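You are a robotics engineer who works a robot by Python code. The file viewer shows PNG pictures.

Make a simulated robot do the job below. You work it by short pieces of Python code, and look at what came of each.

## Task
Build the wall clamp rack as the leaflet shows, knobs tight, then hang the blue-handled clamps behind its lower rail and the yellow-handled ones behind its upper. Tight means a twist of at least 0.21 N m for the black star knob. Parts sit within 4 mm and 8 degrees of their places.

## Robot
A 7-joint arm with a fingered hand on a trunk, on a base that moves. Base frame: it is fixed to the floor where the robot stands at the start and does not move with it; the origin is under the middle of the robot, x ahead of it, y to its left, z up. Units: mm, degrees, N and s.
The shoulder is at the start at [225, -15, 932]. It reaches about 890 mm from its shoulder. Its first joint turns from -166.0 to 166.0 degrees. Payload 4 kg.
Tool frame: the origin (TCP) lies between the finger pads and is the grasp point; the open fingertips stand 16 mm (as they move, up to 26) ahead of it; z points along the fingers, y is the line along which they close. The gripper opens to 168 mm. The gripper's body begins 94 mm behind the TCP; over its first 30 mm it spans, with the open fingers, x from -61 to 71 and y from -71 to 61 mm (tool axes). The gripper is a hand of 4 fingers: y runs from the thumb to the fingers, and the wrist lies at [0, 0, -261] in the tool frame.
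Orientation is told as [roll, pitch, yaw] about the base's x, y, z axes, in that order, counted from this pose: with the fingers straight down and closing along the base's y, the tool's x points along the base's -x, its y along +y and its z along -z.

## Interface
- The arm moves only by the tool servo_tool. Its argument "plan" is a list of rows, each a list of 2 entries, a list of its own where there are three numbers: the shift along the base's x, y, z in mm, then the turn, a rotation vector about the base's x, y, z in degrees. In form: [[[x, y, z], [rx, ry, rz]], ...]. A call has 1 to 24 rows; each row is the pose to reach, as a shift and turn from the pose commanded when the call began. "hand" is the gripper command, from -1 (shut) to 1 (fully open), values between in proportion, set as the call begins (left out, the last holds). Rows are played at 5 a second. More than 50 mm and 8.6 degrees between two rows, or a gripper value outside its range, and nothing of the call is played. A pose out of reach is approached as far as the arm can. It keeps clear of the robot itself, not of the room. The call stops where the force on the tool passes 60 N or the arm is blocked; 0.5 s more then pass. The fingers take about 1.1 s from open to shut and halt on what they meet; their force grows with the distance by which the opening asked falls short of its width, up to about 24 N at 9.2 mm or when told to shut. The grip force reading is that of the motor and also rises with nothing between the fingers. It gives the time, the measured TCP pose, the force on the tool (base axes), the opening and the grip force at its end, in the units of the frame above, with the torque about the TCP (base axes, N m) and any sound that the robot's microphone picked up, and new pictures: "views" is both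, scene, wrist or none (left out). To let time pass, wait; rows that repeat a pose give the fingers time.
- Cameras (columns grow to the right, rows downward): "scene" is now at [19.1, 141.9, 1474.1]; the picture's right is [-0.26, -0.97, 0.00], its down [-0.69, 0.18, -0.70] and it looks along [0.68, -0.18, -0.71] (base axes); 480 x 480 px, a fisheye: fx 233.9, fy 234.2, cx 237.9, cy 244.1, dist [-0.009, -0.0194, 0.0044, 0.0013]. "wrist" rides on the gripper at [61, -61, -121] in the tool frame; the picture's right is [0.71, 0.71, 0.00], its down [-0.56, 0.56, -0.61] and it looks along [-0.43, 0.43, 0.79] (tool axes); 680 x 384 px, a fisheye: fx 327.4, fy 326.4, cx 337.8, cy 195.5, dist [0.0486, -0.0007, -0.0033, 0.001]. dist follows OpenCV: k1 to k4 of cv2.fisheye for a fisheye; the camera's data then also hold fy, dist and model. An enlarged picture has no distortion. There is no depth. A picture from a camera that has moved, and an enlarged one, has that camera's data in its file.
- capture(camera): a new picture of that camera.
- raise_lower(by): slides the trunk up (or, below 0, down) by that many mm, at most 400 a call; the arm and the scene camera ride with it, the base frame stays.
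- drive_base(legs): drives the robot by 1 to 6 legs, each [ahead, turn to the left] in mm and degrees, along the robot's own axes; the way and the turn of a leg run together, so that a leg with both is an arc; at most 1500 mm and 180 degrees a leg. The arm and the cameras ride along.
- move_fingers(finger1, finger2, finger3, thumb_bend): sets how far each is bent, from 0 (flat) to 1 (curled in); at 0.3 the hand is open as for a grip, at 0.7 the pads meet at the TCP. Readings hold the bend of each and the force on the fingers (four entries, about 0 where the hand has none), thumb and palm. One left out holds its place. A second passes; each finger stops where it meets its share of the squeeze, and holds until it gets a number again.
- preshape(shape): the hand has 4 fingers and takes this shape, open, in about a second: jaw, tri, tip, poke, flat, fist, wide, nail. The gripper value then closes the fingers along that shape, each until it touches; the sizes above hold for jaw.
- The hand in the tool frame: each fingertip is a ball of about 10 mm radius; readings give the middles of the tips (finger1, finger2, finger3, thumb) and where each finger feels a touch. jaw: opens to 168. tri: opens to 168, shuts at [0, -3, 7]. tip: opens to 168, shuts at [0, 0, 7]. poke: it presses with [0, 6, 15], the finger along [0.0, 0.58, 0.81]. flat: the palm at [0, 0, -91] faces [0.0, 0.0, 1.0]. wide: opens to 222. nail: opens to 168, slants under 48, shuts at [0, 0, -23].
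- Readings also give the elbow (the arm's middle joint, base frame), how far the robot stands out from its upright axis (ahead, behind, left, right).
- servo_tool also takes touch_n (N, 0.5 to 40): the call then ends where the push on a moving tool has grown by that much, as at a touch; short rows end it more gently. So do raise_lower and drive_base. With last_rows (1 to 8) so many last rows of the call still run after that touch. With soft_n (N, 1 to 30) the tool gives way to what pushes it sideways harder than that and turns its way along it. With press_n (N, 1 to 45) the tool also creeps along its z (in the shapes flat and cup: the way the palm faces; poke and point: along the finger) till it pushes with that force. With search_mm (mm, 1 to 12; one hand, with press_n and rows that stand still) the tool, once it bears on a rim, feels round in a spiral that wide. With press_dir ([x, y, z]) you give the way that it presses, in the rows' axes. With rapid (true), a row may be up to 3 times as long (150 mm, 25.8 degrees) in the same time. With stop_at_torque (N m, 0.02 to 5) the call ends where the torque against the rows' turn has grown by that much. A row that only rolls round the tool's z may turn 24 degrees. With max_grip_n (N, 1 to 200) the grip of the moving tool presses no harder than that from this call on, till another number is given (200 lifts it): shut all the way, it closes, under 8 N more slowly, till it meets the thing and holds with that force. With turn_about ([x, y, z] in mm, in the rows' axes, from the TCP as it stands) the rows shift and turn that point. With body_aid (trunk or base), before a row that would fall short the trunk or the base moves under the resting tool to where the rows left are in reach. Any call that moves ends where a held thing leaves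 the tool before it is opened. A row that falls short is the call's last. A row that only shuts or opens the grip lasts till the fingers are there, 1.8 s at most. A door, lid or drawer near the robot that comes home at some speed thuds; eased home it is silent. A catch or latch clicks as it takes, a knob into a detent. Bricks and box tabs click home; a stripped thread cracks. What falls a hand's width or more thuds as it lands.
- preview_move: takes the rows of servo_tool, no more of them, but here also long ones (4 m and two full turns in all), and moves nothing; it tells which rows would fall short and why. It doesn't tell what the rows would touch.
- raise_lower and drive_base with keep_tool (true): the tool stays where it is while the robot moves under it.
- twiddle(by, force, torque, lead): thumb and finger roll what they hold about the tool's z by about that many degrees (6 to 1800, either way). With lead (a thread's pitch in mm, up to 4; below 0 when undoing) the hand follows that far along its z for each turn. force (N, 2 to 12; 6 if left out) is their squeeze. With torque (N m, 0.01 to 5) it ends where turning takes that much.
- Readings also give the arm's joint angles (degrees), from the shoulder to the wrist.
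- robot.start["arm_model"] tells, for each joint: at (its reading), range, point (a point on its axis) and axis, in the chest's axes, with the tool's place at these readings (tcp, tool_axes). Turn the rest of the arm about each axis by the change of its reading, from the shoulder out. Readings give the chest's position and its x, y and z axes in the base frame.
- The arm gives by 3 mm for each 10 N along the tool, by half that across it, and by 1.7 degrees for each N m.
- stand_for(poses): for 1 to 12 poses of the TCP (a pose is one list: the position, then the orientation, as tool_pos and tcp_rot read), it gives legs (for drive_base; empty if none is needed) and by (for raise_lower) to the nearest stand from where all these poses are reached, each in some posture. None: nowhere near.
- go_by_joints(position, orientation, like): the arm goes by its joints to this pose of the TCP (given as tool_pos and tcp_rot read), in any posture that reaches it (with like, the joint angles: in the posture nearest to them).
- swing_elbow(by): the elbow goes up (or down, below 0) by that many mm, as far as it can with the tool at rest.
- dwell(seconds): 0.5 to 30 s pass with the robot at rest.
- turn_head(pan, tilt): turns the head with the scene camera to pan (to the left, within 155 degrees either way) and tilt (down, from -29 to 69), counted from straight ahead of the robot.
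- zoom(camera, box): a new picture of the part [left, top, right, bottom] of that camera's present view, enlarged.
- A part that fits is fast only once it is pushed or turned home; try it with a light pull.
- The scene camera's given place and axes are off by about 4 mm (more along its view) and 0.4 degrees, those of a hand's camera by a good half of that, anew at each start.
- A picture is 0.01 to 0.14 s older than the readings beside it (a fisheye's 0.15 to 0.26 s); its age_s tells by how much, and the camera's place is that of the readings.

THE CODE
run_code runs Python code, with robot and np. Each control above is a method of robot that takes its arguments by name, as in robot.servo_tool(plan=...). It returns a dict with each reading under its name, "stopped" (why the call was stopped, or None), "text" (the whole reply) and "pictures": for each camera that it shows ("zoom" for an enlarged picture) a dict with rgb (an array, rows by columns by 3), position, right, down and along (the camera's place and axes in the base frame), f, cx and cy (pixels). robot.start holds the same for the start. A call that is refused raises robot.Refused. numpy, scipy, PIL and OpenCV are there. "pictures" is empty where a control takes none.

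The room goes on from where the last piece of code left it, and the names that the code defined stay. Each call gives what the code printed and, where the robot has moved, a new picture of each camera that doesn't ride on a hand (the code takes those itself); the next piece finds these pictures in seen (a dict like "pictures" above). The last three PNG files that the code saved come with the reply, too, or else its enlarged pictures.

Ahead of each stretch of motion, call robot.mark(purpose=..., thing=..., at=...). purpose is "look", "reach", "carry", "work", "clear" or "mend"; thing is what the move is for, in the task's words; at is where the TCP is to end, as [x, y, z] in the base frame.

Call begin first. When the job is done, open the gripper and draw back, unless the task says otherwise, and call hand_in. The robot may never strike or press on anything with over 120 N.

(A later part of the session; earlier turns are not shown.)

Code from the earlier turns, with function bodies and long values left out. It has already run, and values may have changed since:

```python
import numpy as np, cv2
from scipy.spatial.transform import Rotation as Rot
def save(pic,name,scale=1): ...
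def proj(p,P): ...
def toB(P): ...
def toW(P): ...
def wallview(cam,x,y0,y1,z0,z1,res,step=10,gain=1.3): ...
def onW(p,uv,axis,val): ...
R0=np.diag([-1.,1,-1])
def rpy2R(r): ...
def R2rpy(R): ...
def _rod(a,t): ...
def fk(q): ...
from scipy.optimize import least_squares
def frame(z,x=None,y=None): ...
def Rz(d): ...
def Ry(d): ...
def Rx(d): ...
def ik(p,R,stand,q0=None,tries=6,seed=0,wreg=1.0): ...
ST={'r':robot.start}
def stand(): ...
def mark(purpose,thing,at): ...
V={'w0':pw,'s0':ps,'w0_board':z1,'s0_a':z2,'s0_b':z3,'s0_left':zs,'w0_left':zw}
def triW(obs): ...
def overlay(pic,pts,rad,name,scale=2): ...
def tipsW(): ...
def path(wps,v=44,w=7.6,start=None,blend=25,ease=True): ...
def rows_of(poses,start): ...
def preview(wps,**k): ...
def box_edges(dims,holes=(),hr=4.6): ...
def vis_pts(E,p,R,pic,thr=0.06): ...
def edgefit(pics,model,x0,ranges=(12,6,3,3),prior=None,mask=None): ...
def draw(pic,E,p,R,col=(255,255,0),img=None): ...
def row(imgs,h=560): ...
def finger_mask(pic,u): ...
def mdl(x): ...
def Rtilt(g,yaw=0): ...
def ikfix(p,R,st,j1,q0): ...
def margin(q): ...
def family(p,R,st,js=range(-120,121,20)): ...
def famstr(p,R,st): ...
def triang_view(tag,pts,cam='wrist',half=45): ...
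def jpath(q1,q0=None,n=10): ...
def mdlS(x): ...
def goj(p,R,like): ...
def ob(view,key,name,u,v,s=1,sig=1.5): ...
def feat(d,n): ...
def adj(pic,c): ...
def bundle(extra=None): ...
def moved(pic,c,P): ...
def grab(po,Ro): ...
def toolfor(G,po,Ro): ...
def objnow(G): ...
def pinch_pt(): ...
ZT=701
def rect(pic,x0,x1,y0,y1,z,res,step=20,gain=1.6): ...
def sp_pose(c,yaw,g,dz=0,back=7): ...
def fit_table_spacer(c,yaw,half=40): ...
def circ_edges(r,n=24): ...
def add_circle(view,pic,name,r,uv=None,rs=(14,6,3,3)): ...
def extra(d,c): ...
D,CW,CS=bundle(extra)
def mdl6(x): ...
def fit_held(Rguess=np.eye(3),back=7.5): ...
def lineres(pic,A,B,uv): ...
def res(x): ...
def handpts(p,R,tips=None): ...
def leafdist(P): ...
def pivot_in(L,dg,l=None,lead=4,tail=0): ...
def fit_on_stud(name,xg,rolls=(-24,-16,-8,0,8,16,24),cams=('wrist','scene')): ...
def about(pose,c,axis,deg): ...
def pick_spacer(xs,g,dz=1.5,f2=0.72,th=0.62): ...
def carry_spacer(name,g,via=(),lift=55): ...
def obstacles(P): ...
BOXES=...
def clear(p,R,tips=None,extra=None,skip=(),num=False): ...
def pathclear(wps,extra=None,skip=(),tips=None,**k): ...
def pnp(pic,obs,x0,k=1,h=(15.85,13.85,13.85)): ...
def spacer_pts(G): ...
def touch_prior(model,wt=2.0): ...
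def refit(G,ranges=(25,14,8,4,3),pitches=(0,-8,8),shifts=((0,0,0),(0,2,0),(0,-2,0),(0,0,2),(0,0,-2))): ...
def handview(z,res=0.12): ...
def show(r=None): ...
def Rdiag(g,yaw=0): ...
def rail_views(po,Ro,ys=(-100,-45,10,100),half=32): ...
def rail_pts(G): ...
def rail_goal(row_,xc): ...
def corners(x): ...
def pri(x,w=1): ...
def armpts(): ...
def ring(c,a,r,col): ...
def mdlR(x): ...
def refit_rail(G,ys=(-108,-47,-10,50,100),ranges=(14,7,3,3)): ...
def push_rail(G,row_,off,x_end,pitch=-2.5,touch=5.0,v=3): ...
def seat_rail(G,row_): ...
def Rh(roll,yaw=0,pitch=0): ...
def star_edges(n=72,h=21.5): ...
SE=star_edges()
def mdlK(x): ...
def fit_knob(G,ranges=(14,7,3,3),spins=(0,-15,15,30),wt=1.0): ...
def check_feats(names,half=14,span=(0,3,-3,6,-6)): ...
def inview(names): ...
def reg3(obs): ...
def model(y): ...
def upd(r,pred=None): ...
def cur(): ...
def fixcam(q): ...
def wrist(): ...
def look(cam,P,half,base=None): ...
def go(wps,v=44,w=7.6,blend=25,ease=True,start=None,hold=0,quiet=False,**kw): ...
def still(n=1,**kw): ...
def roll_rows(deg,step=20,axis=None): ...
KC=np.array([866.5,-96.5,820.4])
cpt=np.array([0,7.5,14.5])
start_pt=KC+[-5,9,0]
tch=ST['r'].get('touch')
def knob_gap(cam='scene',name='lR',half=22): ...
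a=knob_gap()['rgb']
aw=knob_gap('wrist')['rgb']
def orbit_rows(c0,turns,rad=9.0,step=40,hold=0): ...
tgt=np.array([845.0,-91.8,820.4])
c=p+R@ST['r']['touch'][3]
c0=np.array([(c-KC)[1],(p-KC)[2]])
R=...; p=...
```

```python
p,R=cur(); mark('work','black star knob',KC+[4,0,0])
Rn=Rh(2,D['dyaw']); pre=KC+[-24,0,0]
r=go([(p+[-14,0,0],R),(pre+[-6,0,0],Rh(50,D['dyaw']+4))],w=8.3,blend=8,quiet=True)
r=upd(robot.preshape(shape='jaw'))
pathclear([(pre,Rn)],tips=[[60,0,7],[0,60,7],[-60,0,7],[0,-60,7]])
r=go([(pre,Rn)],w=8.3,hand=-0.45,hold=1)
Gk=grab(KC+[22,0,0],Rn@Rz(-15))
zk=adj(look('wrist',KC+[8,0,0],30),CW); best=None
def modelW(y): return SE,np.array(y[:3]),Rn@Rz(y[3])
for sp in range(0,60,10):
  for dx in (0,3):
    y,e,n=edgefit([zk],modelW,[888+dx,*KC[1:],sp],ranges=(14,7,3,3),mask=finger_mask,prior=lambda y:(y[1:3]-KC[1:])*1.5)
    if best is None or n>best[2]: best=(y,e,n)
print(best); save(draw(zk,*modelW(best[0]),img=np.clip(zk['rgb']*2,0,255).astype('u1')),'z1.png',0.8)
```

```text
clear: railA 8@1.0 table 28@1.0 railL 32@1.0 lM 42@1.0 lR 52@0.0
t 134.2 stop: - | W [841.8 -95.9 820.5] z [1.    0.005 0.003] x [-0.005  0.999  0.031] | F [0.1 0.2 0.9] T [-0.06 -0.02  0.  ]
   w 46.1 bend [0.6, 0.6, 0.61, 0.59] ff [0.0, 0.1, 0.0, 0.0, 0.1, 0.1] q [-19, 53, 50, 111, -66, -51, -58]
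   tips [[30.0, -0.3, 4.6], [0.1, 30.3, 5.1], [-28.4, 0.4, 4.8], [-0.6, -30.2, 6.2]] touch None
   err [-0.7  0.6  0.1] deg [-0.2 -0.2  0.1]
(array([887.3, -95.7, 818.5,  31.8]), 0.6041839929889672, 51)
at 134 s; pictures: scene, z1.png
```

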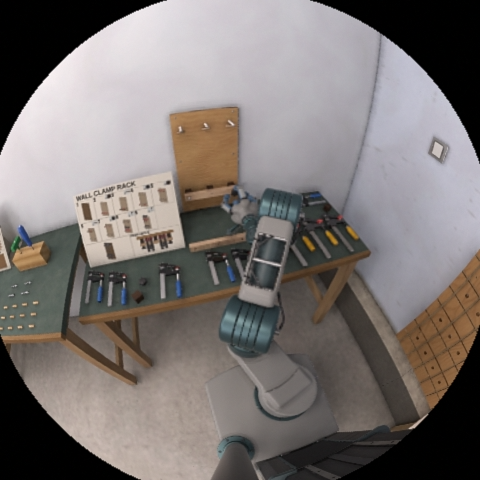

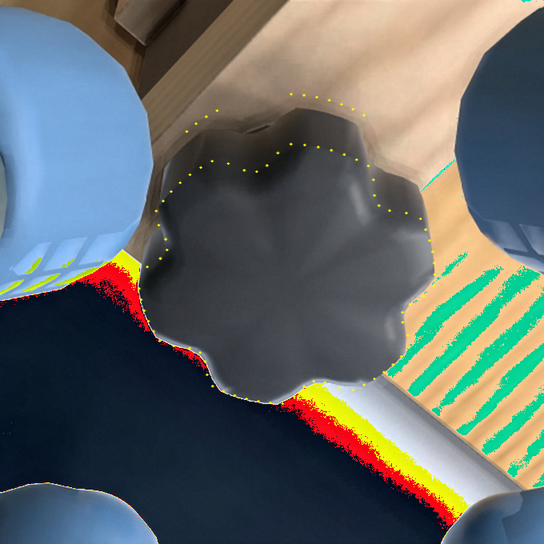

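```python
q=adj(V['w10_K3'],CW); c=toW(q['position']); print(c)
for h in (18,19,20,21,22):
    top=onW(q,proj(q,toB([854,-286.6,ZT+21.5])),2,ZT+h)
    pts=np.array([onW(q,proj(q,toB([870-v*.08,-253-(u-688)*.08,ZT+21.5])),2,ZT) for u,v in [(915,440),(930,492),(975,531),(1020,541),(1065,529),(1108,488)]])
    o=least_squares(lambda y:np.linalg.norm(pts[:,:2]-y[:2],axis=1)-y[2],[850,-285,9]); print(h,top,o.x)
for hs in (8,9,10,11):
    print(hs,onW(q,proj(q,toB([870-494*.08,-253-(1027-688)*.08,ZT+21.5])),2,ZT+hs),onW(q,proj(q,toB([870-390*.08,-253-(1058-688)*.08,ZT+21.5])),2,ZT+20))
```

```text
[ 697.3 -227.4  862.9]
18 [ 857.9 -288.1  719. ] [ 856.1 -287.4    9.5]
19 [ 856.8 -287.7  720. ] [ 856.1 -287.4    9.5]
20 [ 855.7 -287.2  721. ] [ 856.1 -287.4    9.5]
21 [ 854.6 -286.8  722. ] [ 856.1 -287.4    9.5]
22 [ 853.5 -286.4  723. ] [ 856.1 -287.4    9.5]
8 [ 843.3 -285.2  709. ] [ 840.3 -283.2  721. ]
9 [ 842.4 -284.8  710. ] [ 840.3 -283.2  721. ]
10 [ 841.4 -284.4  711. ] [ 840.3 -283.2  721. ]
11 [ 840.5 -284.1  712. ] [ 840.3 -283.2  721. ]
at 134 s; pictures: none, as the robot has not moved
```

```python
def roll_now():
    R=cur()[1]; return float(np.degrees(np.arctan2(R[2,0],R[1,0])))
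Z0=[[0,0,0],[0,0,0]]
def stroke(deg,step=21,tq=0.1,lead=1.25):
    rows=[Z0]+[[toB([lead*np.linalg.norm(q[1])/360,0,0]).tolist(),q[1]] for q in roll_rows(deg,step)]
    a=roll_now(); r=upd(robot.servo_tool(plan=rows,hand=-1,stop_at_torque=tq)); d=(roll_now()-a+20)%360-20
    print('stroke %.0f'%d,'|',(r['stopped'] or '-')[:60],'| p',cur()[0],'F',toW(r['contact_force']),'T',np.round(toW(r['wrist_torque']),2).tolist(),'q',np.round(r['joint angles']).astype(int).tolist(),[k for k in r if 'sound' in k or 'reach' in k]); return r,d
def unwind(deg,dp=(0,0,0),hand=-0.47):
    rr=roll_rows(-deg,23.5); rows=[Z0]+[[toB(np.array(dp)*(i+1)/len(rr)).tolist(),q[1]] for i,q in enumerate(rr)]
    r=upd(robot.servo_tool(plan=rows,hand=hand)); 
    if r['stopped']: print('unwind',r['stopped'])
    return r
def knob_x(name='lR',x0=888):
    t_=feat(D,name); zk=adj(look('wrist',(x0-12,t_[1],t_[2]),30),CW); best=None; p,R=cur()
    f=lambda y:(SE,np.array(y[:3]),frame((1,0,0),x=R[:,0])@Rz(y[3]))
    for sp in range(0,60,10):
        y,e,n=edgefit([zk],f,[x0,p[1],p[2],sp],ranges=(16,8,3,3),mask=finger_mask,prior=lambda y:(y[1:3]-p[1:])*3)
        if best is None or n>best[2]: best=(y,e,n)
    return best,zk,f
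SE=star_edges(h=20.0)
for E_ in SE:
    if E_[0][0,2]>-10: E_[0][0,2]=-10.2
r=go([(np.array([867.0,-96.3,820.2]),Rn)],v=15,quiet=True)
r,d=stroke(225)
if not r['stopped']:
    r=unwind(d); r,d=stroke(225)
```

```text
stroke 223 | - | p [868.6 -96.1 819.8] F [ 3.5  0.1 -0.6] T [-0.02, 0.01, -0.03] q [-10, 38, 49, 110, -57, -54, 173] []
stroke 223 | - | p [867.7 -95.5 820.2] F [-0.3  2.  -0.6] T [-0.04, 0.09, 0.01] q [-10, 38, 49, 110, -57, -54, 173] []
at 146 s; pictures: scene
```

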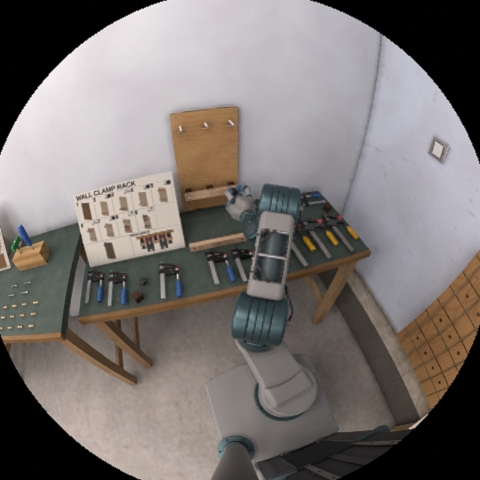

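```python
r=unwind(220)
def knob_state(name='lR',x0=889,feats=None):
    feats=feats or [n for n in ['scBR','scML','uM'] ]
    best,zk,f=knob_x(name,x0); print('knob',best)
    return best,zk,f
best,zk,f=knob_state(); off,ims=check_feats(['scBR','scML','uM'],span=(0,3,-3)); OFF=reg3(ST['fobs'])
s=look('scene',(885,-96,821),25)
save(row([draw(zk,*f(best[0]),img=np.clip(zk['rgb']*2.,0,255).astype('u1')),s['rgb']],520),'z1.png')
```

```text
knob (array([888.3, -95.1, 819. ,  45.7]), 0.9747917362844553, 47)
scBR off [-0.5 -2.6] r 3.94 0.51 25
scML off [ 4.1 -4.7] r 3.87 0.52 21
uM off [ 5.6 -0.3] r 2.95 0.12 24
offset [-1.5  3.3 -3.5] res 5.7
at 149 s; pictures: scene, z1.png
```

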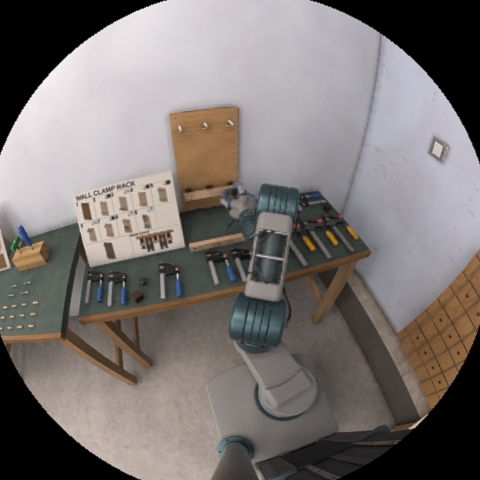

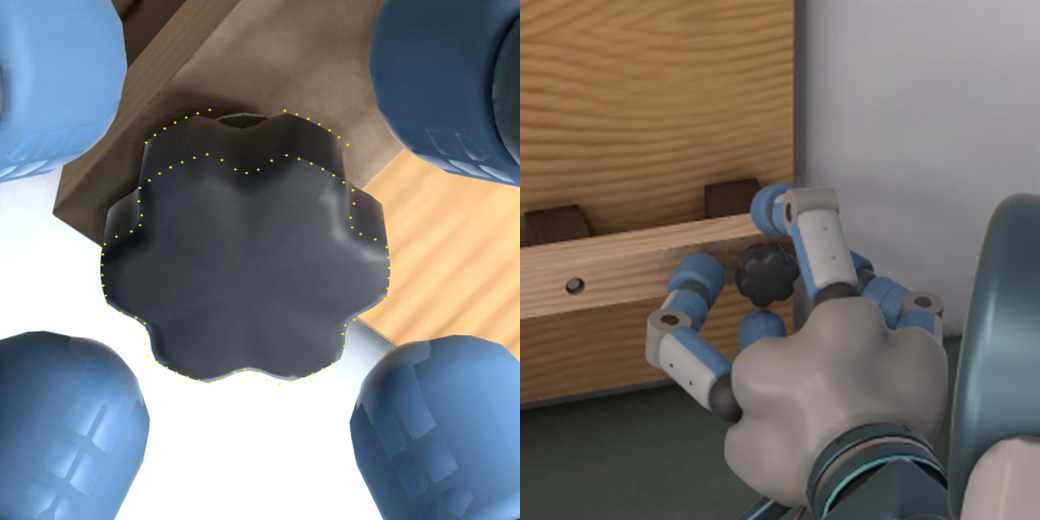

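```python
TURNS=[214,'face',223,223]
for i in range(4):
    r,d=stroke(220,step=10,tq=0.09); TURNS.append(round(d))
    if r['stopped']: break
    unwind(d,dp=(0.3,0,0))
print(TURNS); show()
```

```text
stroke 221 | - | p [869.6 -95.6 819.5] F [3.6 1.2 0.3] T [-0.07, 0.02, -0.01] q [-9, 37, 49, 110, -57, -54, 173] []
stroke 220 | - | p [869.4 -96.4 819.6] F [3.6 1.1 0.1] T [-0.0, -0.02, 0.03] q [-9, 36, 49, 110, -57, -55, 172] []
stroke 221 | - | p [871.6 -95.4 818.8] F [5.5 2.8 0.7] T [-0.01, 0.07, 0.02] q [-9, 36, 49, 110, -57, -55, 173] []
stroke 215 | stopped in row 23: the torque grew by the amount asked; the  | p [872.5 -94.  819.9] F [2.5 1.8 0.9] T [0.08, -0.0, 0.02] q [-8, 35, 49, 109, -56, -55, 168] []
[214, 'face', 223, 223, 221, 220, 221, 215]
t 183.4 stop: stopped in row 23: the torque grew by the amount asked; the commanded  | W [872.5 -94.  819.9] z [1.    0.014 0.003] x [ 0.012 -0.784 -0.621] | F [2.5 1.8 0.9] T [ 0.08 -0.    0.02]
   w 28.6 bend [0.65, 0.65, 0.65, 0.63] ff [20.9, 20.9, 21.2, 0.0, 21.5, 0.1] q [-8, 35, 49, 109, -56, -55, 168]
   tips [[20.9, 0.4, 5.4], [0.1, 20.0, 6.2], [-20.9, 0.2, 6.7], [-0.1, -20.7, 4.7]] touch [[14.0, 0.5, 6.6], [-1.1, 13.9, 6.0], [-14.3, -1.0, 5.8], [0.6, -15.7, 4.8]]
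at 183 s; pictures: scene
```

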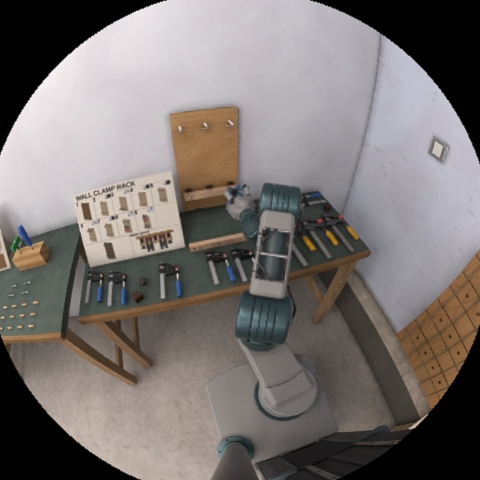

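```python
unwind(120,dp=(-0.8,-0.8,0.3))
def tighten(total,step=5,tq=0.28):
    a=roll_now()
    r=upd(robot.servo_tool(plan=[Z0]+roll_rows(total,step),hand=-1,stop_at_torque=tq)); d=(roll_now()-a+20)%360-20
    print('turned %.1f'%d,r['stopped'],'F',toW(r['contact_force']),'T',np.round(toW(r['wrist_torque']),3).tolist(),r['finger forces'],[(k,r[k]) for k in r if 'sound' in k or 'heard' in k]); return r,d
r,d=tighten(110); print(r['text'][:400])
```

```text
turned 27.3 stopped in row 7: the torque grew by the amount asked; the commanded pose is now the measured one F [ 1.8  1.3 -0.5] T [-0.221, 0.01, -0.01] [20.7, 20.3, 21.3, 0.0, 21.7, 0.0] []
clock: 189.0
tool_pos: [877.3, 25.4, 820.3]
tcp_rot: [-89.3, 54.6, 98.7]
contact_force: [1.6, 1.5, -0.5]
wrist_torque: [-0.22, -0.02, -0.01]
grip_width: 28.0
gripper_force: 24.3
shape: jaw
bend: [0.65, 0.65, 0.65, 0.63]
finger forces: [20.7, 20.3, 21.3, 0.0, 21.7, 0.0]
fingertips: [[21.8, 0.2, 6.0], [-0.3, 20.5, 6.3], [-21.4, -0.3, 5.5], [-0.6, -21.0, 5.0]]
touch: [[14.3, -1.3, 6.6], [0.6, 13.9, 5
at 189 s; pictures: scene
```

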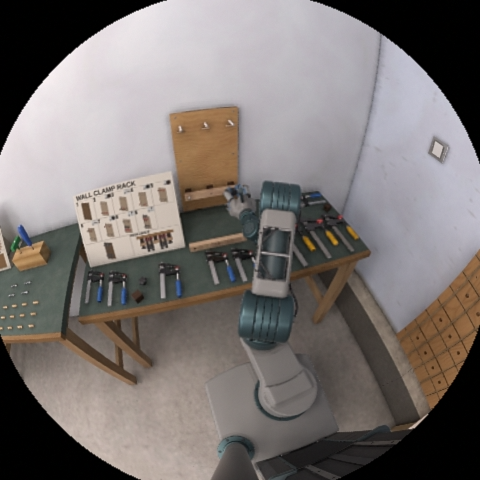

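```python
a=roll_now()
r=upd(robot.servo_tool(plan=roll_rows(6,1.5),stop_at_torque=0.13)); print(roll_now()-a,r['stopped'],np.round(toW(r['wrist_torque']),3).tolist(),r['text'][-200:])
```

```text
4.099167781066825 stopped in row 4: the torque grew by the amount asked; the commanded pose is now the measured one [-0.266, -0.024, -0.02] 9928, -0.0001], [0.0, 0.0001, 1.0]]
head pan, tilt: [-15.1, 45.3]
stops so far: 1, the hardest at 68 N
stopped in row 4: the torque grew by the amount asked; the commanded pose is now the measured one
at 190 s; pictures: scene
```

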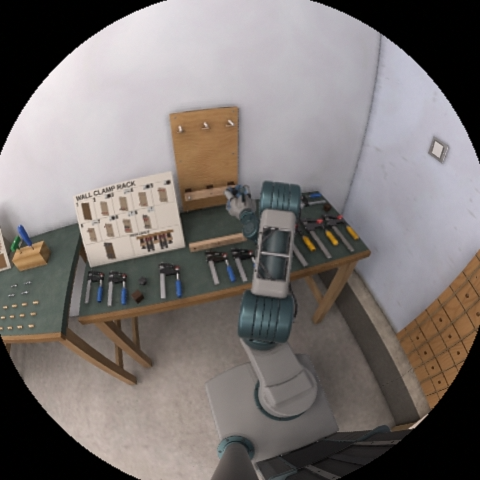

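```python
p,R=cur(); s=adj(look('scene',p+R@[0,0,-45],75),CS); w=wrist()
P,rad=handpts(p,R); im=cv2.resize(s['rgb'],None,fx=1.6,fy=1.6,interpolation=cv2.INTER_CUBIC); im2=cv2.resize(w['rgb'],None,fx=2,fy=2,interpolation=cv2.INTER_CUBIC)
for i in range(4):
    for j,col in ((8,(255,0,0)),(0,(0,255,0)),(9,(255,255,0))):
        u=proj(s,toB(P[i*11+j]))*1.6; cv2.circle(im,(int(u[0]),int(u[1])),3,col,-1)
        u=proj(w,toB(P[i*11+j]))*2; cv2.circle(im2,(int(u[0]),int(u[1])),3,col,-1)
    print(R.T@(P[i*11+8]-p))
save(im,'z1.png'); save(im2,'z2.png'); V['kn_s']=s; V['kn_w']=dict(w,tool=(p,R)); print(R)
```

```text
[ 57.1   0.  -34.9]
[ -0.   55.7 -34.7]
[-57.2   0.  -34.9]
[ -0.  -57.3 -34.9]
[[ 0.  -0.   1. ]
 [-0.6 -0.8  0. ]
 [ 0.8 -0.6 -0. ]]
at 190 s; pictures: z1.png, z2.png
```

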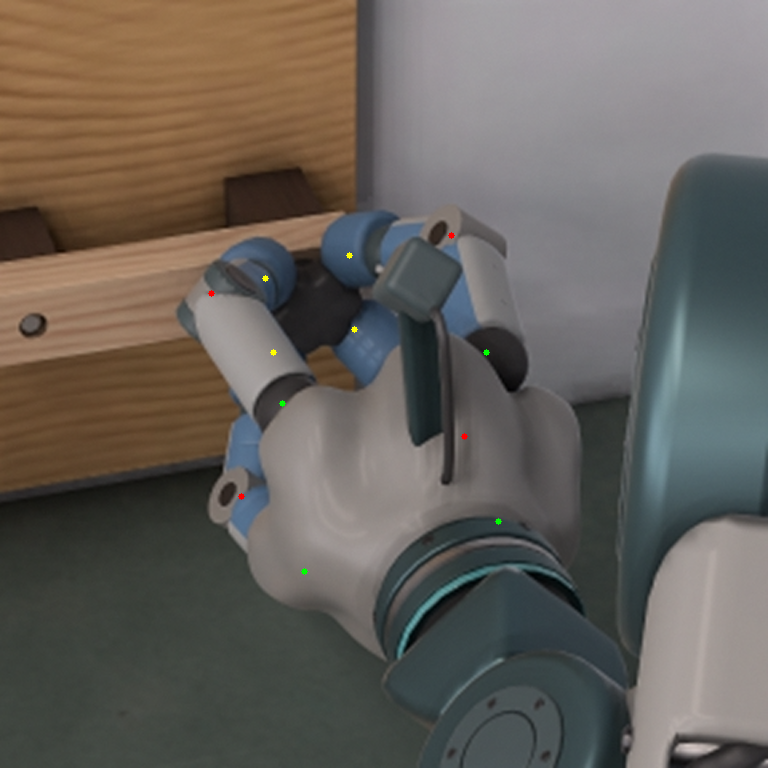

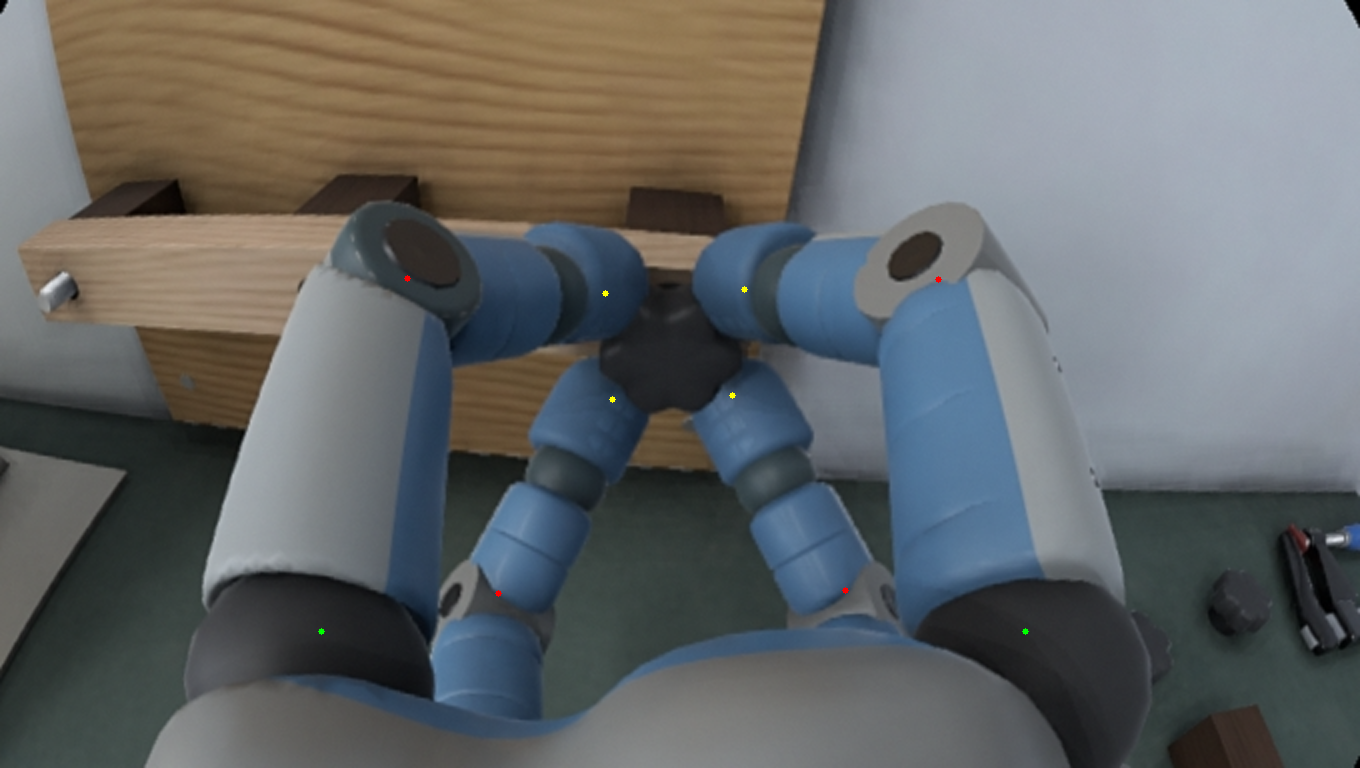

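```python
def fit_table_knob(pic,c,spins=range(0,60,10)):
    f=lambda y:(SE,np.array([y[0],y[1],y[3]]),Rz(y[2])@Rx(180)); best=None
    for sp in spins:
      for d in [(0,0),(3,0),(-3,0),(0,3),(0,-3)]:
        y,e,n=edgefit([pic],f,[c[0]+d[0],c[1]+d[1],sp,ZT],ranges=(25,12,6,3),mask=finger_mask,prior=lambda y:[(y[3]-ZT)*5])
        if best is None or n>best[2]: best=(y,e,n)
    print('knob',best); return best[0],draw(pic,*f(best[0]),img=np.clip(pic['rgb']*2.,0,255).astype('u1'))
k1,im=fit_table_knob(adj(V['w11_K1'],CW),(592,328))
BOXES['knR']=((872,-112,805),(893,-80,837))
mark('clear','black star knob',cur()[0]+[-40,0,0]); still(1,hand=-0.45)
p,R=cur(); print(roll_now())
yawk=(k1[2]+15+15)%30-15-120; Rk=Rz(yawk)@R0; pre=np.array([k1[0],k1[1],790.]); print(yawk)
Rm=Rot.from_rotvec(0.5*Rot.from_matrix(Rk@R.T).as_rotvec()).as_matrix()@R
wps=[(p+[-45,0,3],R),((710,70,850),Rm),(pre,Rk)]
pathclear(wps); pr=preview(wps+[(pre-[0,0,68],Rk)])
```

```text
knob (array([592. , 327.3,  10.2, 700.7]), 0.9805477333062818, 55)
130.09570018436906
-124.7745309662712
clear: knR -1@0.0 railL 13@0.0 lR 19@0.0 spR 33@0.0 railA 41@0.0
20 rows; every row is in reach
fingertips at the last pose, as now bent (base frame): [[557.0, 435.0, 716.0], [571.0, 391.0, 716.0], [527.0, 376.0, 715.0], [514.0, 420.0, 716.0]]
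at 191 s; pictures: scene
```

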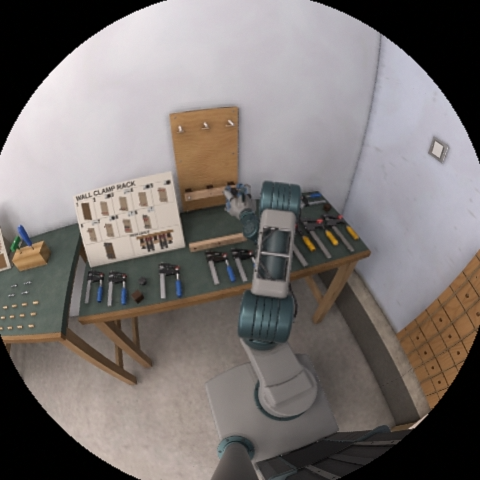

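```python
mark('reach','black star knob',pre)
r=go(wps,hold=2)
def pick_knob(k,yawk):
    k,im=fit_table_knob(adj(look('wrist',(k[0],k[1],ZT+15),30),CW),k[:2],spins=(k[2]-10,k[2],k[2]+10))
    yk=yawk+((k[2]+15-yawk+15)%30-15); Rk=Rz(yk)@R0; Tg=np.array([k[0],k[1],ZT+15+6.5])
    mark('reach','black star knob',Tg)
    r=go([(Tg+[0,0,25],Rk),(Tg,Rk)],v=25,blend=10,hold=1,quiet=True)
    r=still(2,hand=-1); show(); return im
im=pick_knob(k1,yawk)
save(row([im,np.clip(look('wrist',(k1[0],k1[1],ZT+15),30)['rgb']*1.8,0,255).astype('u1')],420),'z1.png')
```

```text
t 195.7 stop: - | W [592.3 327.3 789.6] z [ 0.003 -0.002 -1.   ] x [0.571 0.821 0.   ] | F [-0.1 -0.5 -0.1] T [ 0.01 -0.04  0.01]
   w 46.1 bend [0.59, 0.59, 0.59, 0.59] ff [0.0, 0.1, 0.1, 0.0, 0.0, 0.0] q [-39, 4, 25, 86, 1, 69, 68]
   tips [[32.8, -0.1, 7.0], [0.3, 32.4, 7.1], [-33.3, 1.0, 7.0], [0.1, -32.2, 6.1]] touch None
    {'mean force': [-0.2, -0.04, -0.2]}
   err [ 0.3  0.  -0.4] deg [-0.1 -0.2 -0. ]
knob (array([593.4, 325.5,   5.3, 703.5]), 0.5182099611847204, 54)
t 198.6 stop: - | W [594.5 325.4 722.6] z [ 0.004  0.005 -1.   ] x [0.636 0.772 0.007] | F [-0.6 -0.  -1.2] T [-0.   -0.01  0.03]
   w 27.3 bend [0.65, 0.65, 0.64, 0.63] ff [20.9, 21.6, 21.5, 0.0, 22.5, 0.1] q [-39, 5, 30, 92, 0, 58, 73]
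   tips [[20.2, -0.5, 6.0], [-0.3, 19.3, 6.6], [-22.8, 0.3, 6.1], [0.1, -22.5, 4.5]] touch [[12.6, 1.5, 6.2], [-0.7, 12.8, 5.7], [-15.9, -1.3, 6.0], [1.1, -15.7, 4.8]]
    {'mean force': [0.01, 0.12, 0.31]}
at 199 s; pictures: scene, z1.png
```

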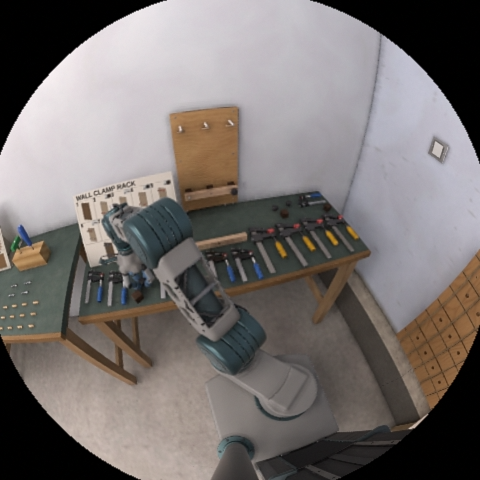

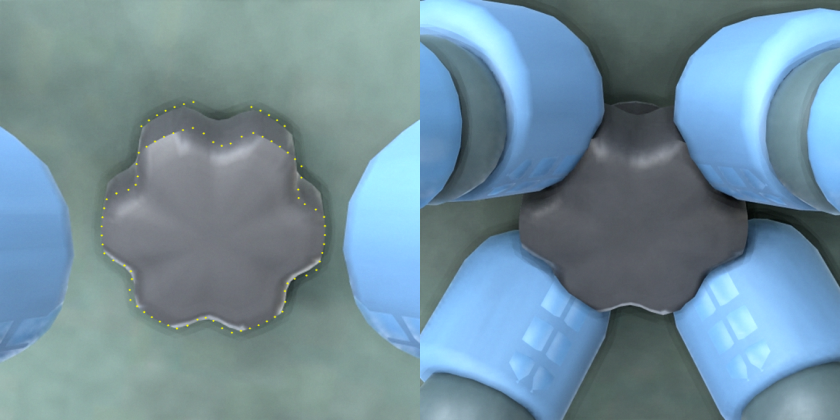

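```python
def handpts(p,R,tips=None):
    tips=np.array(ST['r']['fingertips'] if tips is None else tips); pts=[]
    for t_,d in zip(tips,[(1,0),(0,1),(-1,0),(0,-1)]):
        d=np.array([*d,0.]); r_=t_@d; b=np.array([47,-91.]); tp=np.array([r_,t_[2]]); L=np.linalg.norm(tp-b); u=(tp-b)/L
        a_=(57**2-54**2+L*L)/(2*L); h_=np.sqrt(max(57**2-a_**2,0)); kn=b+a_*u+h_*np.array([u[1],-u[0]])
        for s in np.linspace(0,1,5):
            for A,B,rad in((b,kn,11),(kn,tp,10.5)):
                q=A+(B-A)*s; pts.append([*(d*q[0]+[0,0,q[1]]),rad])
        pts.append([*(d*42+[0,0,-112]),17])
    pts+=[[65,-65,-130,16],[0,0,-150,42],[0,0,-190,40],[0,0,-261,48]]
    pts=np.array(pts); return p+pts[:,:3]@R.T,pts[:,3]
G=(np.array([-1.6,-1.4,21.0]),np.eye(3)); p,R=cur()
tip=feat(D,'lL')+[0,0,-0.6]; Rn=Rh(135,D['dyaw']+2.5); goal=tip-Rn@G[0]+[-14,0,0]
Rm=Rot.from_rotvec(0.5*Rot.from_matrix(Rn@R.T).as_rotvec()).as_matrix()@R
wps=[(p+[0,0,55],R),((650,130,845),Rm),(goal+[-95,-18,12],Rn),(goal+[-40,-3,0],Rn),(goal,Rn)]
pathclear(wps,blend=18); pr=preview(wps,blend=18)
```

```text
clear: leaf 6@1.0 table 14@0.0 lL 21@1.0 railL 28@1.0 railA 44@1.0
21 rows; every row is in reach
fingertips at the last pose, as now bent (base frame): [[833.0, 193.0, 834.0], [834.0, 194.0, 807.0], [828.0, 222.0, 805.0], [827.0, 222.0, 836.0]]
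at 199 s; pictures: scene
```

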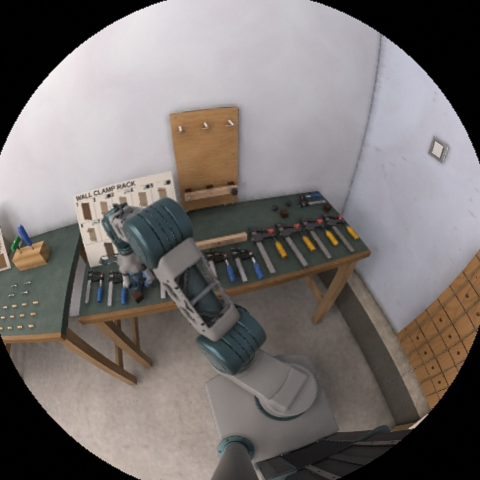

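```python
mark('carry','black star knob',goal+[20,0,0])
r=go(wps,blend=18,hold=2)
vis=inview(['scBL','scBR','scML','scMR','lM','lL'])
w=wrist(); im=cv2.resize(w['rgb'],None,fx=2,fy=2,interpolation=cv2.INTER_CUBIC)
for n_ in vis:
    u=proj(w,toB(feat(D,n_)))*2; cv2.circle(im,(int(u[0]),int(u[1])),4,(255,0,0),1)
for zz in np.arange(701,900,10):
    u=proj(w,toB([731+0.545*(zz-701),148,zz]))*2; cv2.circle(im,(int(u[0]),int(u[1])),2,(0,255,0),-1)
save(im,'z1.png'); z=adj(look('wrist',feat(D,'lL'),14),CW); save(z,'z2.png',0.7)
```

```text
t 203.5 stop: - | W [846.   90.5 820.4] z [ 0.999  0.052 -0.002] x [ 0.038 -0.71   0.703] | F [ 0.5 -0.4 -0.7] T [ 0.03 -0.02  0.01]
   w 27.3 bend [0.65, 0.66, 0.65, 0.63] ff [20.9, 21.5, 21.5, 0.0, 21.3, 0.1] q [-43, 51, 43, 113, -28, -63, 110]
   tips [[19.4, 0.1, 6.1], [-0.3, 19.2, 5.8], [-22.8, 0.3, 6.1], [0.1, -22.5, 4.5]] touch [[12.5, 0.6, 6.1], [-0.1, 13.0, 6.0], [-15.9, 0.3, 6.3], [0.1, -16.3, 5.4]]
    {'mean force': [0.28, -0.27, -0.84]}
   err [ 0.1 -0.4  0.2] deg [0.3 0.2 0.2]
scBR [227.  73.]; scML [654.  45.]; scMR [470. 225.]; lM [463.  11.];
at 204 s; pictures: scene, z1.png, z2.png
```

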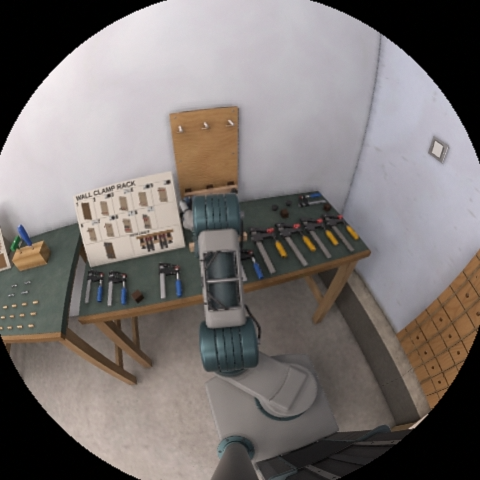

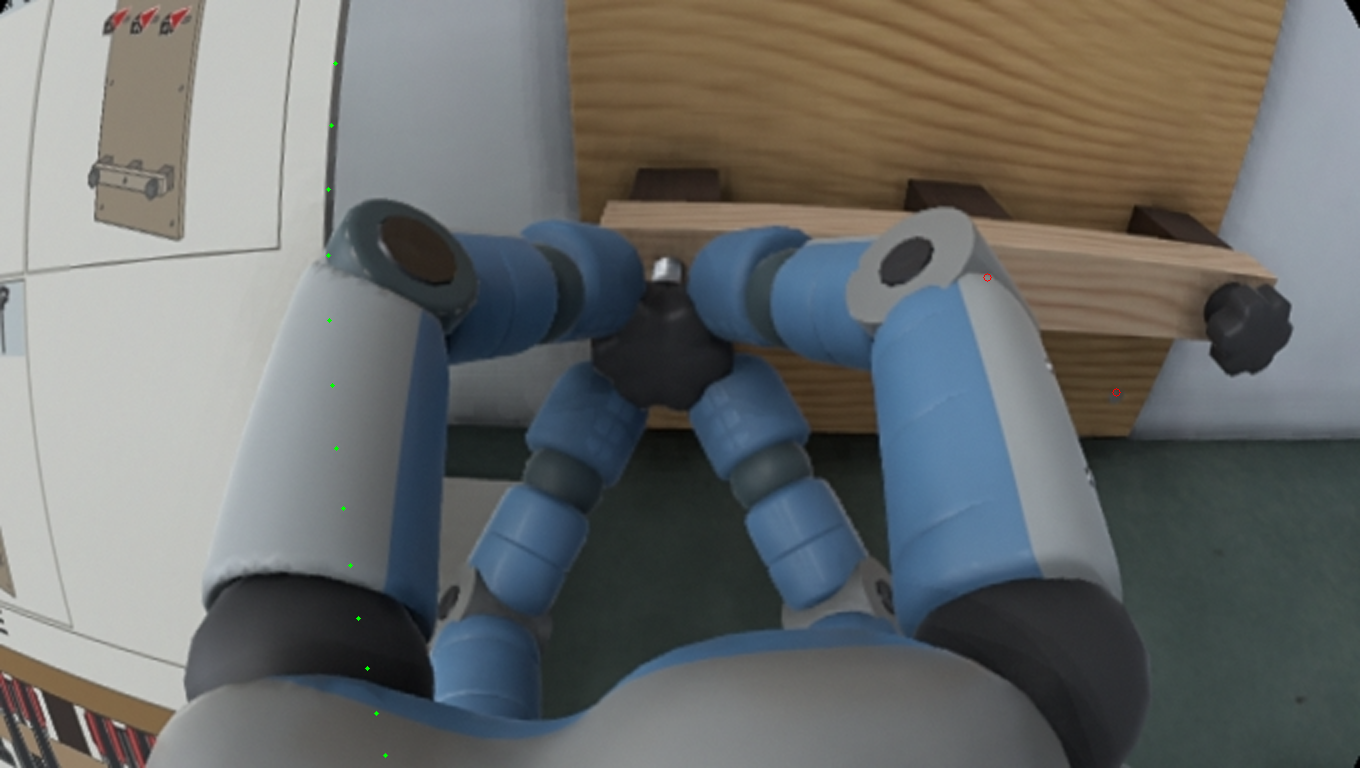

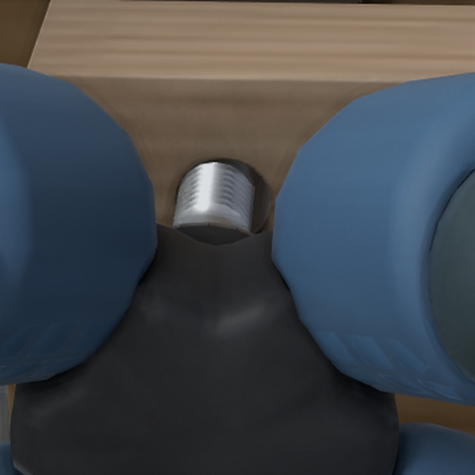

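```python
def inview(names):
    w=wrist(); o=[]
    for n_ in names:
        u=proj(w,toB(feat(D,n_)))
        if 8<u[0]<672 and 8<u[1]<376: o.append(n_); print(n_,u.round(0),end='; ')
    print(); return o
def stud_overlay(name,off=(0,0,0),G=None,half=14):
    z=adj(look('wrist',feat(D,name),half),CW); im=np.clip(z['rgb']*1.5,0,255).astype('u1')
    for dx,rr in ((0,3),(1,4),(11,4)):
        for a in np.linspace(0,6.28,30):
            u=proj(z,toB(feat(D,name)+off+[dx,rr*np.cos(a),rr*np.sin(a)])); cv2.circle(im,(int(u[0]),int(u[1])),1,(255,0,0),-1)
    if G is not None:
        po,Ro=objnow(G)
        for a in np.linspace(0,6.28,60):
            u=proj(z,toB(po+Ro@[9.5*np.cos(a),9.5*np.sin(a),0])); cv2.circle(im,(int(u[0]),int(u[1])),1,(0,255,0),-1)
    return im[150:500,150:500]
off,ims=check_feats(['scBR'],span=(0,2,-2))
save(stud_overlay('lL',G=G),'z1.png',2.4); print(objnow(G)[0]-feat(D,'lL'))
```

```text
scBR off [-1.  -2.7] r 3.95 0.19 25
[-14.   -0.3  -0.4]
at 204 s; pictures: z1.png
```

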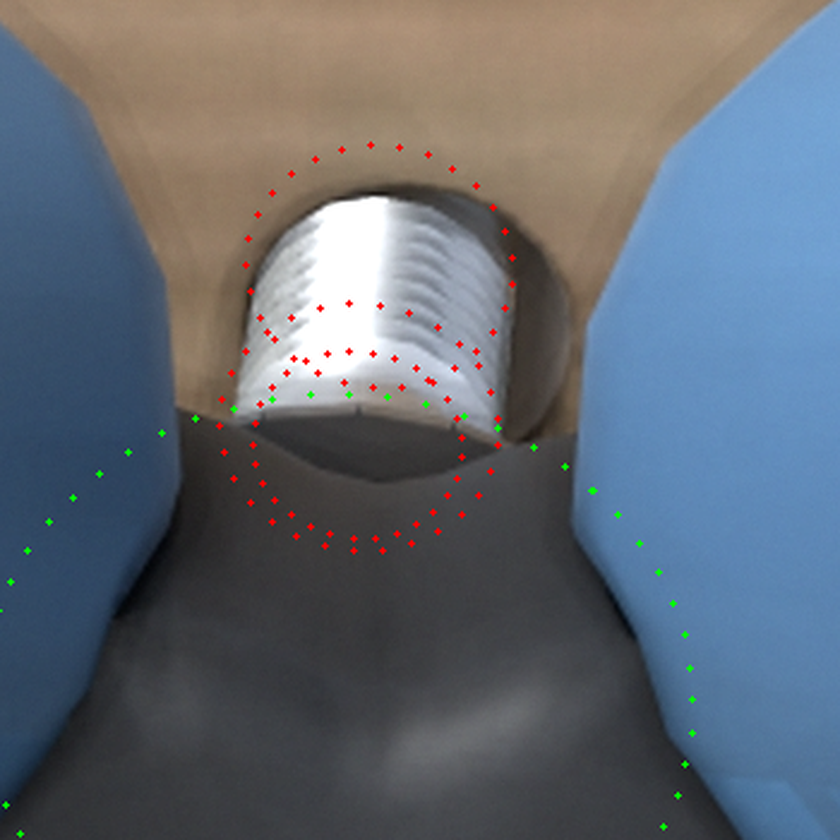

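```python
tip=feat(D,'lL')+[0,-0.4,-1.2]; Rn=Rh(125,D['dyaw']+2.0)
a1=(tip+[-3,0,0]-Rn@G[0],Rn); a2=(tip+[8,0,0]-Rn@G[0],Rn)
r=go([a1],v=6,w=5,quiet=True,touch_n=4)
if not r['stopped']:
    r=go([a2],start=a1,v=1.5,ease=False,touch_n=3.0); print(objnow(G)[0]-tip)
    mark('work','black star knob',a2[0])
    r=upd(robot.servo_tool(plan=[Z0]*4,press_n=5)); print('pressed',objnow(G)[0]-tip,toW(r['contact_force']))
else: show()
```

```text
t 207.1 stop: stopped in row 8: the force on the tool changed by as much as was aske | W [866.6  92.4 819.9] z [ 0.999  0.037 -0.002] x [ 0.023 -0.575  0.818] | F [1.4 1.9 1.3] T [ 0.01 -0.02 -0.13]
   w 27.9 bend [0.66, 0.66, 0.64, 0.63] ff [22.5, 24.5, 24.1, 0.0, 22.4, 0.1] q [-44, 50, 45, 107, -18, -61, 109]
   tips [[19.4, 0.1, 6.1], [-0.3, 19.2, 5.8], [-21.8, -0.1, 5.8], [0.1, -22.5, 4.5]] touch [[12.9, 0.3, 5.9], [0.5, 11.9, 6.5], [-15.9, -0.4, 6.3], [0.3, -15.2, 3.9]]
   err [-1.3  1.6 -0. ] deg [ 0.1  0.1 -0.1]
[ 6.7  1.6 -0.1]
pressed [ 7.1  1.5 -0.1] [-4.1  2.5  2.2]
at 208 s; pictures: scene
```

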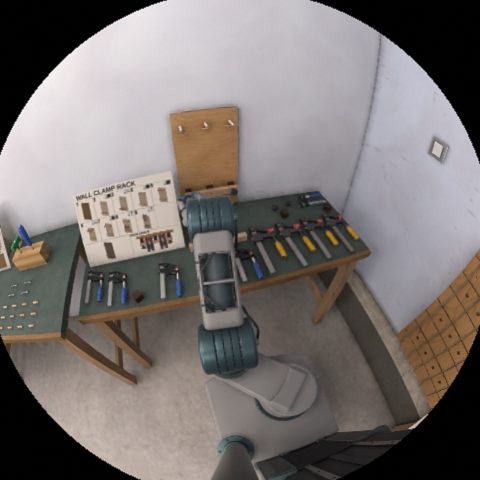

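```python
p,R=cur(); rows=[[toB([0,1.3,0.8]).tolist(),q[1]] for q in roll_rows(30,6)]
r=upd(robot.servo_tool(plan=rows,press_n=5,stop_at_torque=0.15,turn_about=toB(R@[-1.6,-1.4,10]).tolist())); show(); print(roll_now(),objnow(G)[0]-tip)
p,R=cur()
r=upd(robot.servo_tool(plan=[[toB([-d,0,0]).tolist(),[0,0,0]] for d in (1.2,2.4,3.6,3.6,3.6)])); show(); print(cur()[0]-p)
```

```text
t 209.4 stop: - | W [868.3  91.3 819. ] z [0.999 0.031 0.014] x [ 0.022 -0.902  0.431] | F [-5.   1.1  0.5] T [-0.03  0.03 -0.05]
   w 28.0 bend [0.66, 0.66, 0.64, 0.63] ff [23.1, 25.7, 24.3, 0.1, 22.3, 0.0] q [-47, 53, 47, 105, -19, -61, 137]
   tips [[19.4, 0.1, 6.1], [-0.3, 19.4, 5.8], [-21.8, -0.1, 5.8], [0.1, -22.5, 4.5]] touch [[13.0, 0.4, 6.1], [0.3, 13.1, 6.2], [-15.7, 0.0, 5.8], [0.0, -15.0, 5.1]]
154.4933524737868 [8.4 0.4 0.4]
t 210.5 stop: - | W [867.8  91.3 818.9] z [0.999 0.029 0.017] x [ 0.019 -0.905  0.426] | F [1.9 0.3 0.7] T [-0.05  0.04 -0.04]
   w 28.0 bend [0.66, 0.66, 0.64, 0.63] ff [21.9, 24.9, 24.0, 0.1, 21.6, 0.0] q [-47, 54, 47, 105, -19, -62, 138]
   tips [[19.4, 0.1, 6.1], [-0.3, 19.4, 5.8], [-21.8, -0.1, 5.8], [0.1, -22.5, 4.5]] touch [[12.5, -0.1, 5.9], [-0.2, 13.7, 5.9], [-16.1, -0.3, 5.7], [-0.3, -16.4, 4.9]]
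    {'mean force': [1.84, 1.61, -0.05]}
[-0.5 -0.  -0.1]
at 211 s; pictures: scene
```

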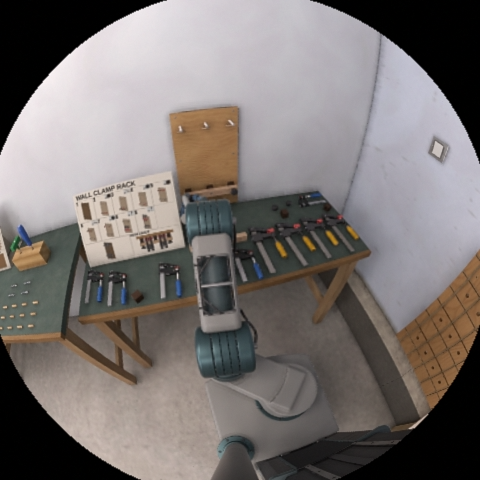

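```python
KL=np.array([873.7,93.5,819.7])
def dense_hand(rt):
    pts=[]; b=np.array([47,-91.]); tp=np.array([rt,6.]); L=np.linalg.norm(tp-b); u=(tp-b)/L
    a_=(57**2-54**2+L*L)/(2*L); kn=b+a_*u+np.sqrt(57**2-a_**2)*np.array([u[1],-u[0]])
    for d in [(1,0),(0,1),(-1,0),(0,-1)]:
        for s in np.linspace(0,1,12):
            for A,B in((b,kn),(kn,tp),(b,b+[-5,-30])):
                q=A+(B-A)*s; pts.append([d[0]*q[0],d[1]*q[0],q[1],10.5 if B[1]>-100 else 14])
    return np.array(pts+[[65,-65,-130,16]])
def sheetdist(P):
    n1=np.array([-0.878,0.479]); d1=(P[:,[0,2]]-[731,701])@n1; d=np.maximum(d1,-4-d1); dy=148-P[:,1]
    return np.where((d>0)&(dy>0),np.hypot(d,dy),np.maximum(d,dy))
for psi,pit in [(10,0),(12,0),(14,0),(16,0),(12,-5),(12,5)]:
    out=[]
    for rt in (23.5,28.5):
        H=dense_hand(rt); m=1e9; mz=1e9
        for roll in range(0,226,5):
            R_=Rh(roll,psi,pit); P=KL+(H[:,:3]-[0,0,6.5])@R_.T; m=min(m,(sheetdist(P)-H[:,3]).min()); mz=min(mz,(P[:,2]-H[:,3]).min())
        out.append((round(m,1),round(mz)))
    print(psi,pit,out)
```

```text
10 0 [(np.float64(0.3), 739), (np.float64(-3.0), 739)]
12 0 [(np.float64(1.6), 739), (np.float64(-1.9), 739)]
14 0 [(np.float64(2.8), 739), (np.float64(-0.8), 739)]
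16 0 [(np.float64(3.9), 739), (np.float64(-0.1), 739)]
12 -5 [(np.float64(2.5), 727), (np.float64(-1.1), 727)]
12 5 [(np.float64(0.9), 751), (np.float64(-2.5), 751)]
at 211 s; pictures: none, as the robot has not moved
```

```python
PSI=14; ZA=Rh(0,PSI)[:,2]; TL=KL-ZA*8.0
def zroll(deg,step,dp=(0,0,0),dp_mid=(0,0,0)):
    rr=roll_rows(deg,step,axis=ZA); n=len(rr)
    return [[toB(np.array(dp)*(i+1)/n+np.array(dp_mid)*(0 if i==n-1 else 1)).tolist(),q[1]] for i,q in enumerate(rr)]
def roll_t():
    R=Rz(-PSI)@cur()[1]; return float(np.degrees(np.arctan2(R[2,0],R[1,0])))
def brief(tag,r): print(tag,'roll %.0f'%roll_t(),'|',(r['stopped'] or '-')[:60],'| p',cur()[0],'F',toW(r['contact_force']),'T',np.round(toW(r['wrist_torque']),2).tolist(),'ff',r['finger forces'],'q',np.round(r['joint angles']).astype(int).tolist(),[k for k in r if 'sound' in k or 'reach' in k])
still(1,hand=-0.53)
q=(TL+[0,-2,0],Rh(138,PSI)); r=go([q],w=6,quiet=True); brief('lean',r); print(r['fingertips'])
rows=zroll(-133,15,dp=(0,2,0)); rows=[[toB([0,0,0]).tolist(),a[1]] for a in rows[:-1]]+rows[-1:]
print(robot.preview_move(plan=rows)['text'][:120])
r=upd(robot.servo_tool(plan=rows,touch_n=3)); brief('back',r)
```

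```text
lean roll 138 | - | p [865.2  89.5 820. ] F [0.3 0.3 0.9] T [-0.0, -0.01, -0.01] ff [0.0, 0.1, 0.0, 0.1, 0.0, 0.0] q [-34, 51, 50, 106, -56, -50, 89] []
[[28.1, 0.1, 7.3], [-0.1, 28.7, 6.2], [-28.3, 0.2, 7.2], [0.3, -29.2, 7.8]]
every row is in reach
fingertips at the last pose, as now bent (base frame): [[839.0, 239.0, 823.0], [850.0, 210.0, 849.
Traceback (most recent call last):
  File "code115", line 13, in <module>
    r=upd(robot.servo_tool(plan=rows,touch_n=3)); brief('back',r)
          ~~~~~~~~~~~~~~~~^^^^^^^^^^^^^^^^^^^^^
Refused: row 9 steps farther than a row can; nothing moved
at 213 s; pictures: scene
```

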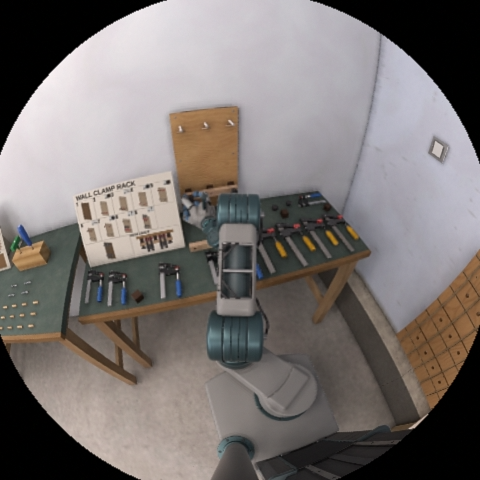

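```python
import inspect
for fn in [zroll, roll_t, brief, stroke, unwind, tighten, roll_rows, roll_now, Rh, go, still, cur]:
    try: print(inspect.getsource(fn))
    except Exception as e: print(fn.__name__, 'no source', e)
print(PSI, ZA, TL, KL)
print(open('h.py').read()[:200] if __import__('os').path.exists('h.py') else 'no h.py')
```

```text
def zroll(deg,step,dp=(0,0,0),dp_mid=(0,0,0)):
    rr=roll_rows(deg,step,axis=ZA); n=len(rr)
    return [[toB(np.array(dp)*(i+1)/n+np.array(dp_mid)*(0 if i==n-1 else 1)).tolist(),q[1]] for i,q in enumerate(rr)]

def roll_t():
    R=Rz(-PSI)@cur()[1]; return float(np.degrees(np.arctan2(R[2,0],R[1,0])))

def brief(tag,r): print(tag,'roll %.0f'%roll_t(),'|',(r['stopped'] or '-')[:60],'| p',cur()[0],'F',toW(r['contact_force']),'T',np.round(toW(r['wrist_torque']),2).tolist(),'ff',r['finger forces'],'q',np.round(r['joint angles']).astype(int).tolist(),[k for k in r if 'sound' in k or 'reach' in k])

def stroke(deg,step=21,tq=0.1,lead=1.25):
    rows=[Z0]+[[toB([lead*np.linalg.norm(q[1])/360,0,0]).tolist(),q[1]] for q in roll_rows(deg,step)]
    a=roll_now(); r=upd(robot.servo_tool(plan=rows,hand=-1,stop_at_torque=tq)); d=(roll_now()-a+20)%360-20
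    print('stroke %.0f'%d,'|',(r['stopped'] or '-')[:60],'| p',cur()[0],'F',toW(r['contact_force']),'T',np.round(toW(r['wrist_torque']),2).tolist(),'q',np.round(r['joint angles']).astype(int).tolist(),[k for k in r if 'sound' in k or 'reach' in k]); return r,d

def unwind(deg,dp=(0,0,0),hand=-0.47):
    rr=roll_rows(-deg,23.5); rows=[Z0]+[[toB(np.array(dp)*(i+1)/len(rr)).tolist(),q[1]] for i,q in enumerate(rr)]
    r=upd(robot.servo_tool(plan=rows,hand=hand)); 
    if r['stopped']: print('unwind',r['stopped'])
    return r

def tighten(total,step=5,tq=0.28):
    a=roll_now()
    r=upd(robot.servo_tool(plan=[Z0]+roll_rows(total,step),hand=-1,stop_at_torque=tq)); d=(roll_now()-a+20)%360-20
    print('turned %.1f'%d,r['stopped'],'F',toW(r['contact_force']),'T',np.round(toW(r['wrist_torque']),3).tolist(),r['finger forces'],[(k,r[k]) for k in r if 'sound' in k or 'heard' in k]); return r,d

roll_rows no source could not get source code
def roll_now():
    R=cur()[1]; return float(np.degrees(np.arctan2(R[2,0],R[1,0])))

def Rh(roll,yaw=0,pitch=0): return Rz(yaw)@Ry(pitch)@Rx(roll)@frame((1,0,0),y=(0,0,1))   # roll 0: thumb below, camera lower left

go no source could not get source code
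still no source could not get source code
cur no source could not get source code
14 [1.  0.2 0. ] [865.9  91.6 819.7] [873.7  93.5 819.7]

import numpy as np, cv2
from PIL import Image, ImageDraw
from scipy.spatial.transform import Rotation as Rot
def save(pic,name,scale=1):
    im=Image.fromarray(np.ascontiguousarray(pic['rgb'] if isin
at 213 s; pictures: none, as the robot has not moved
```

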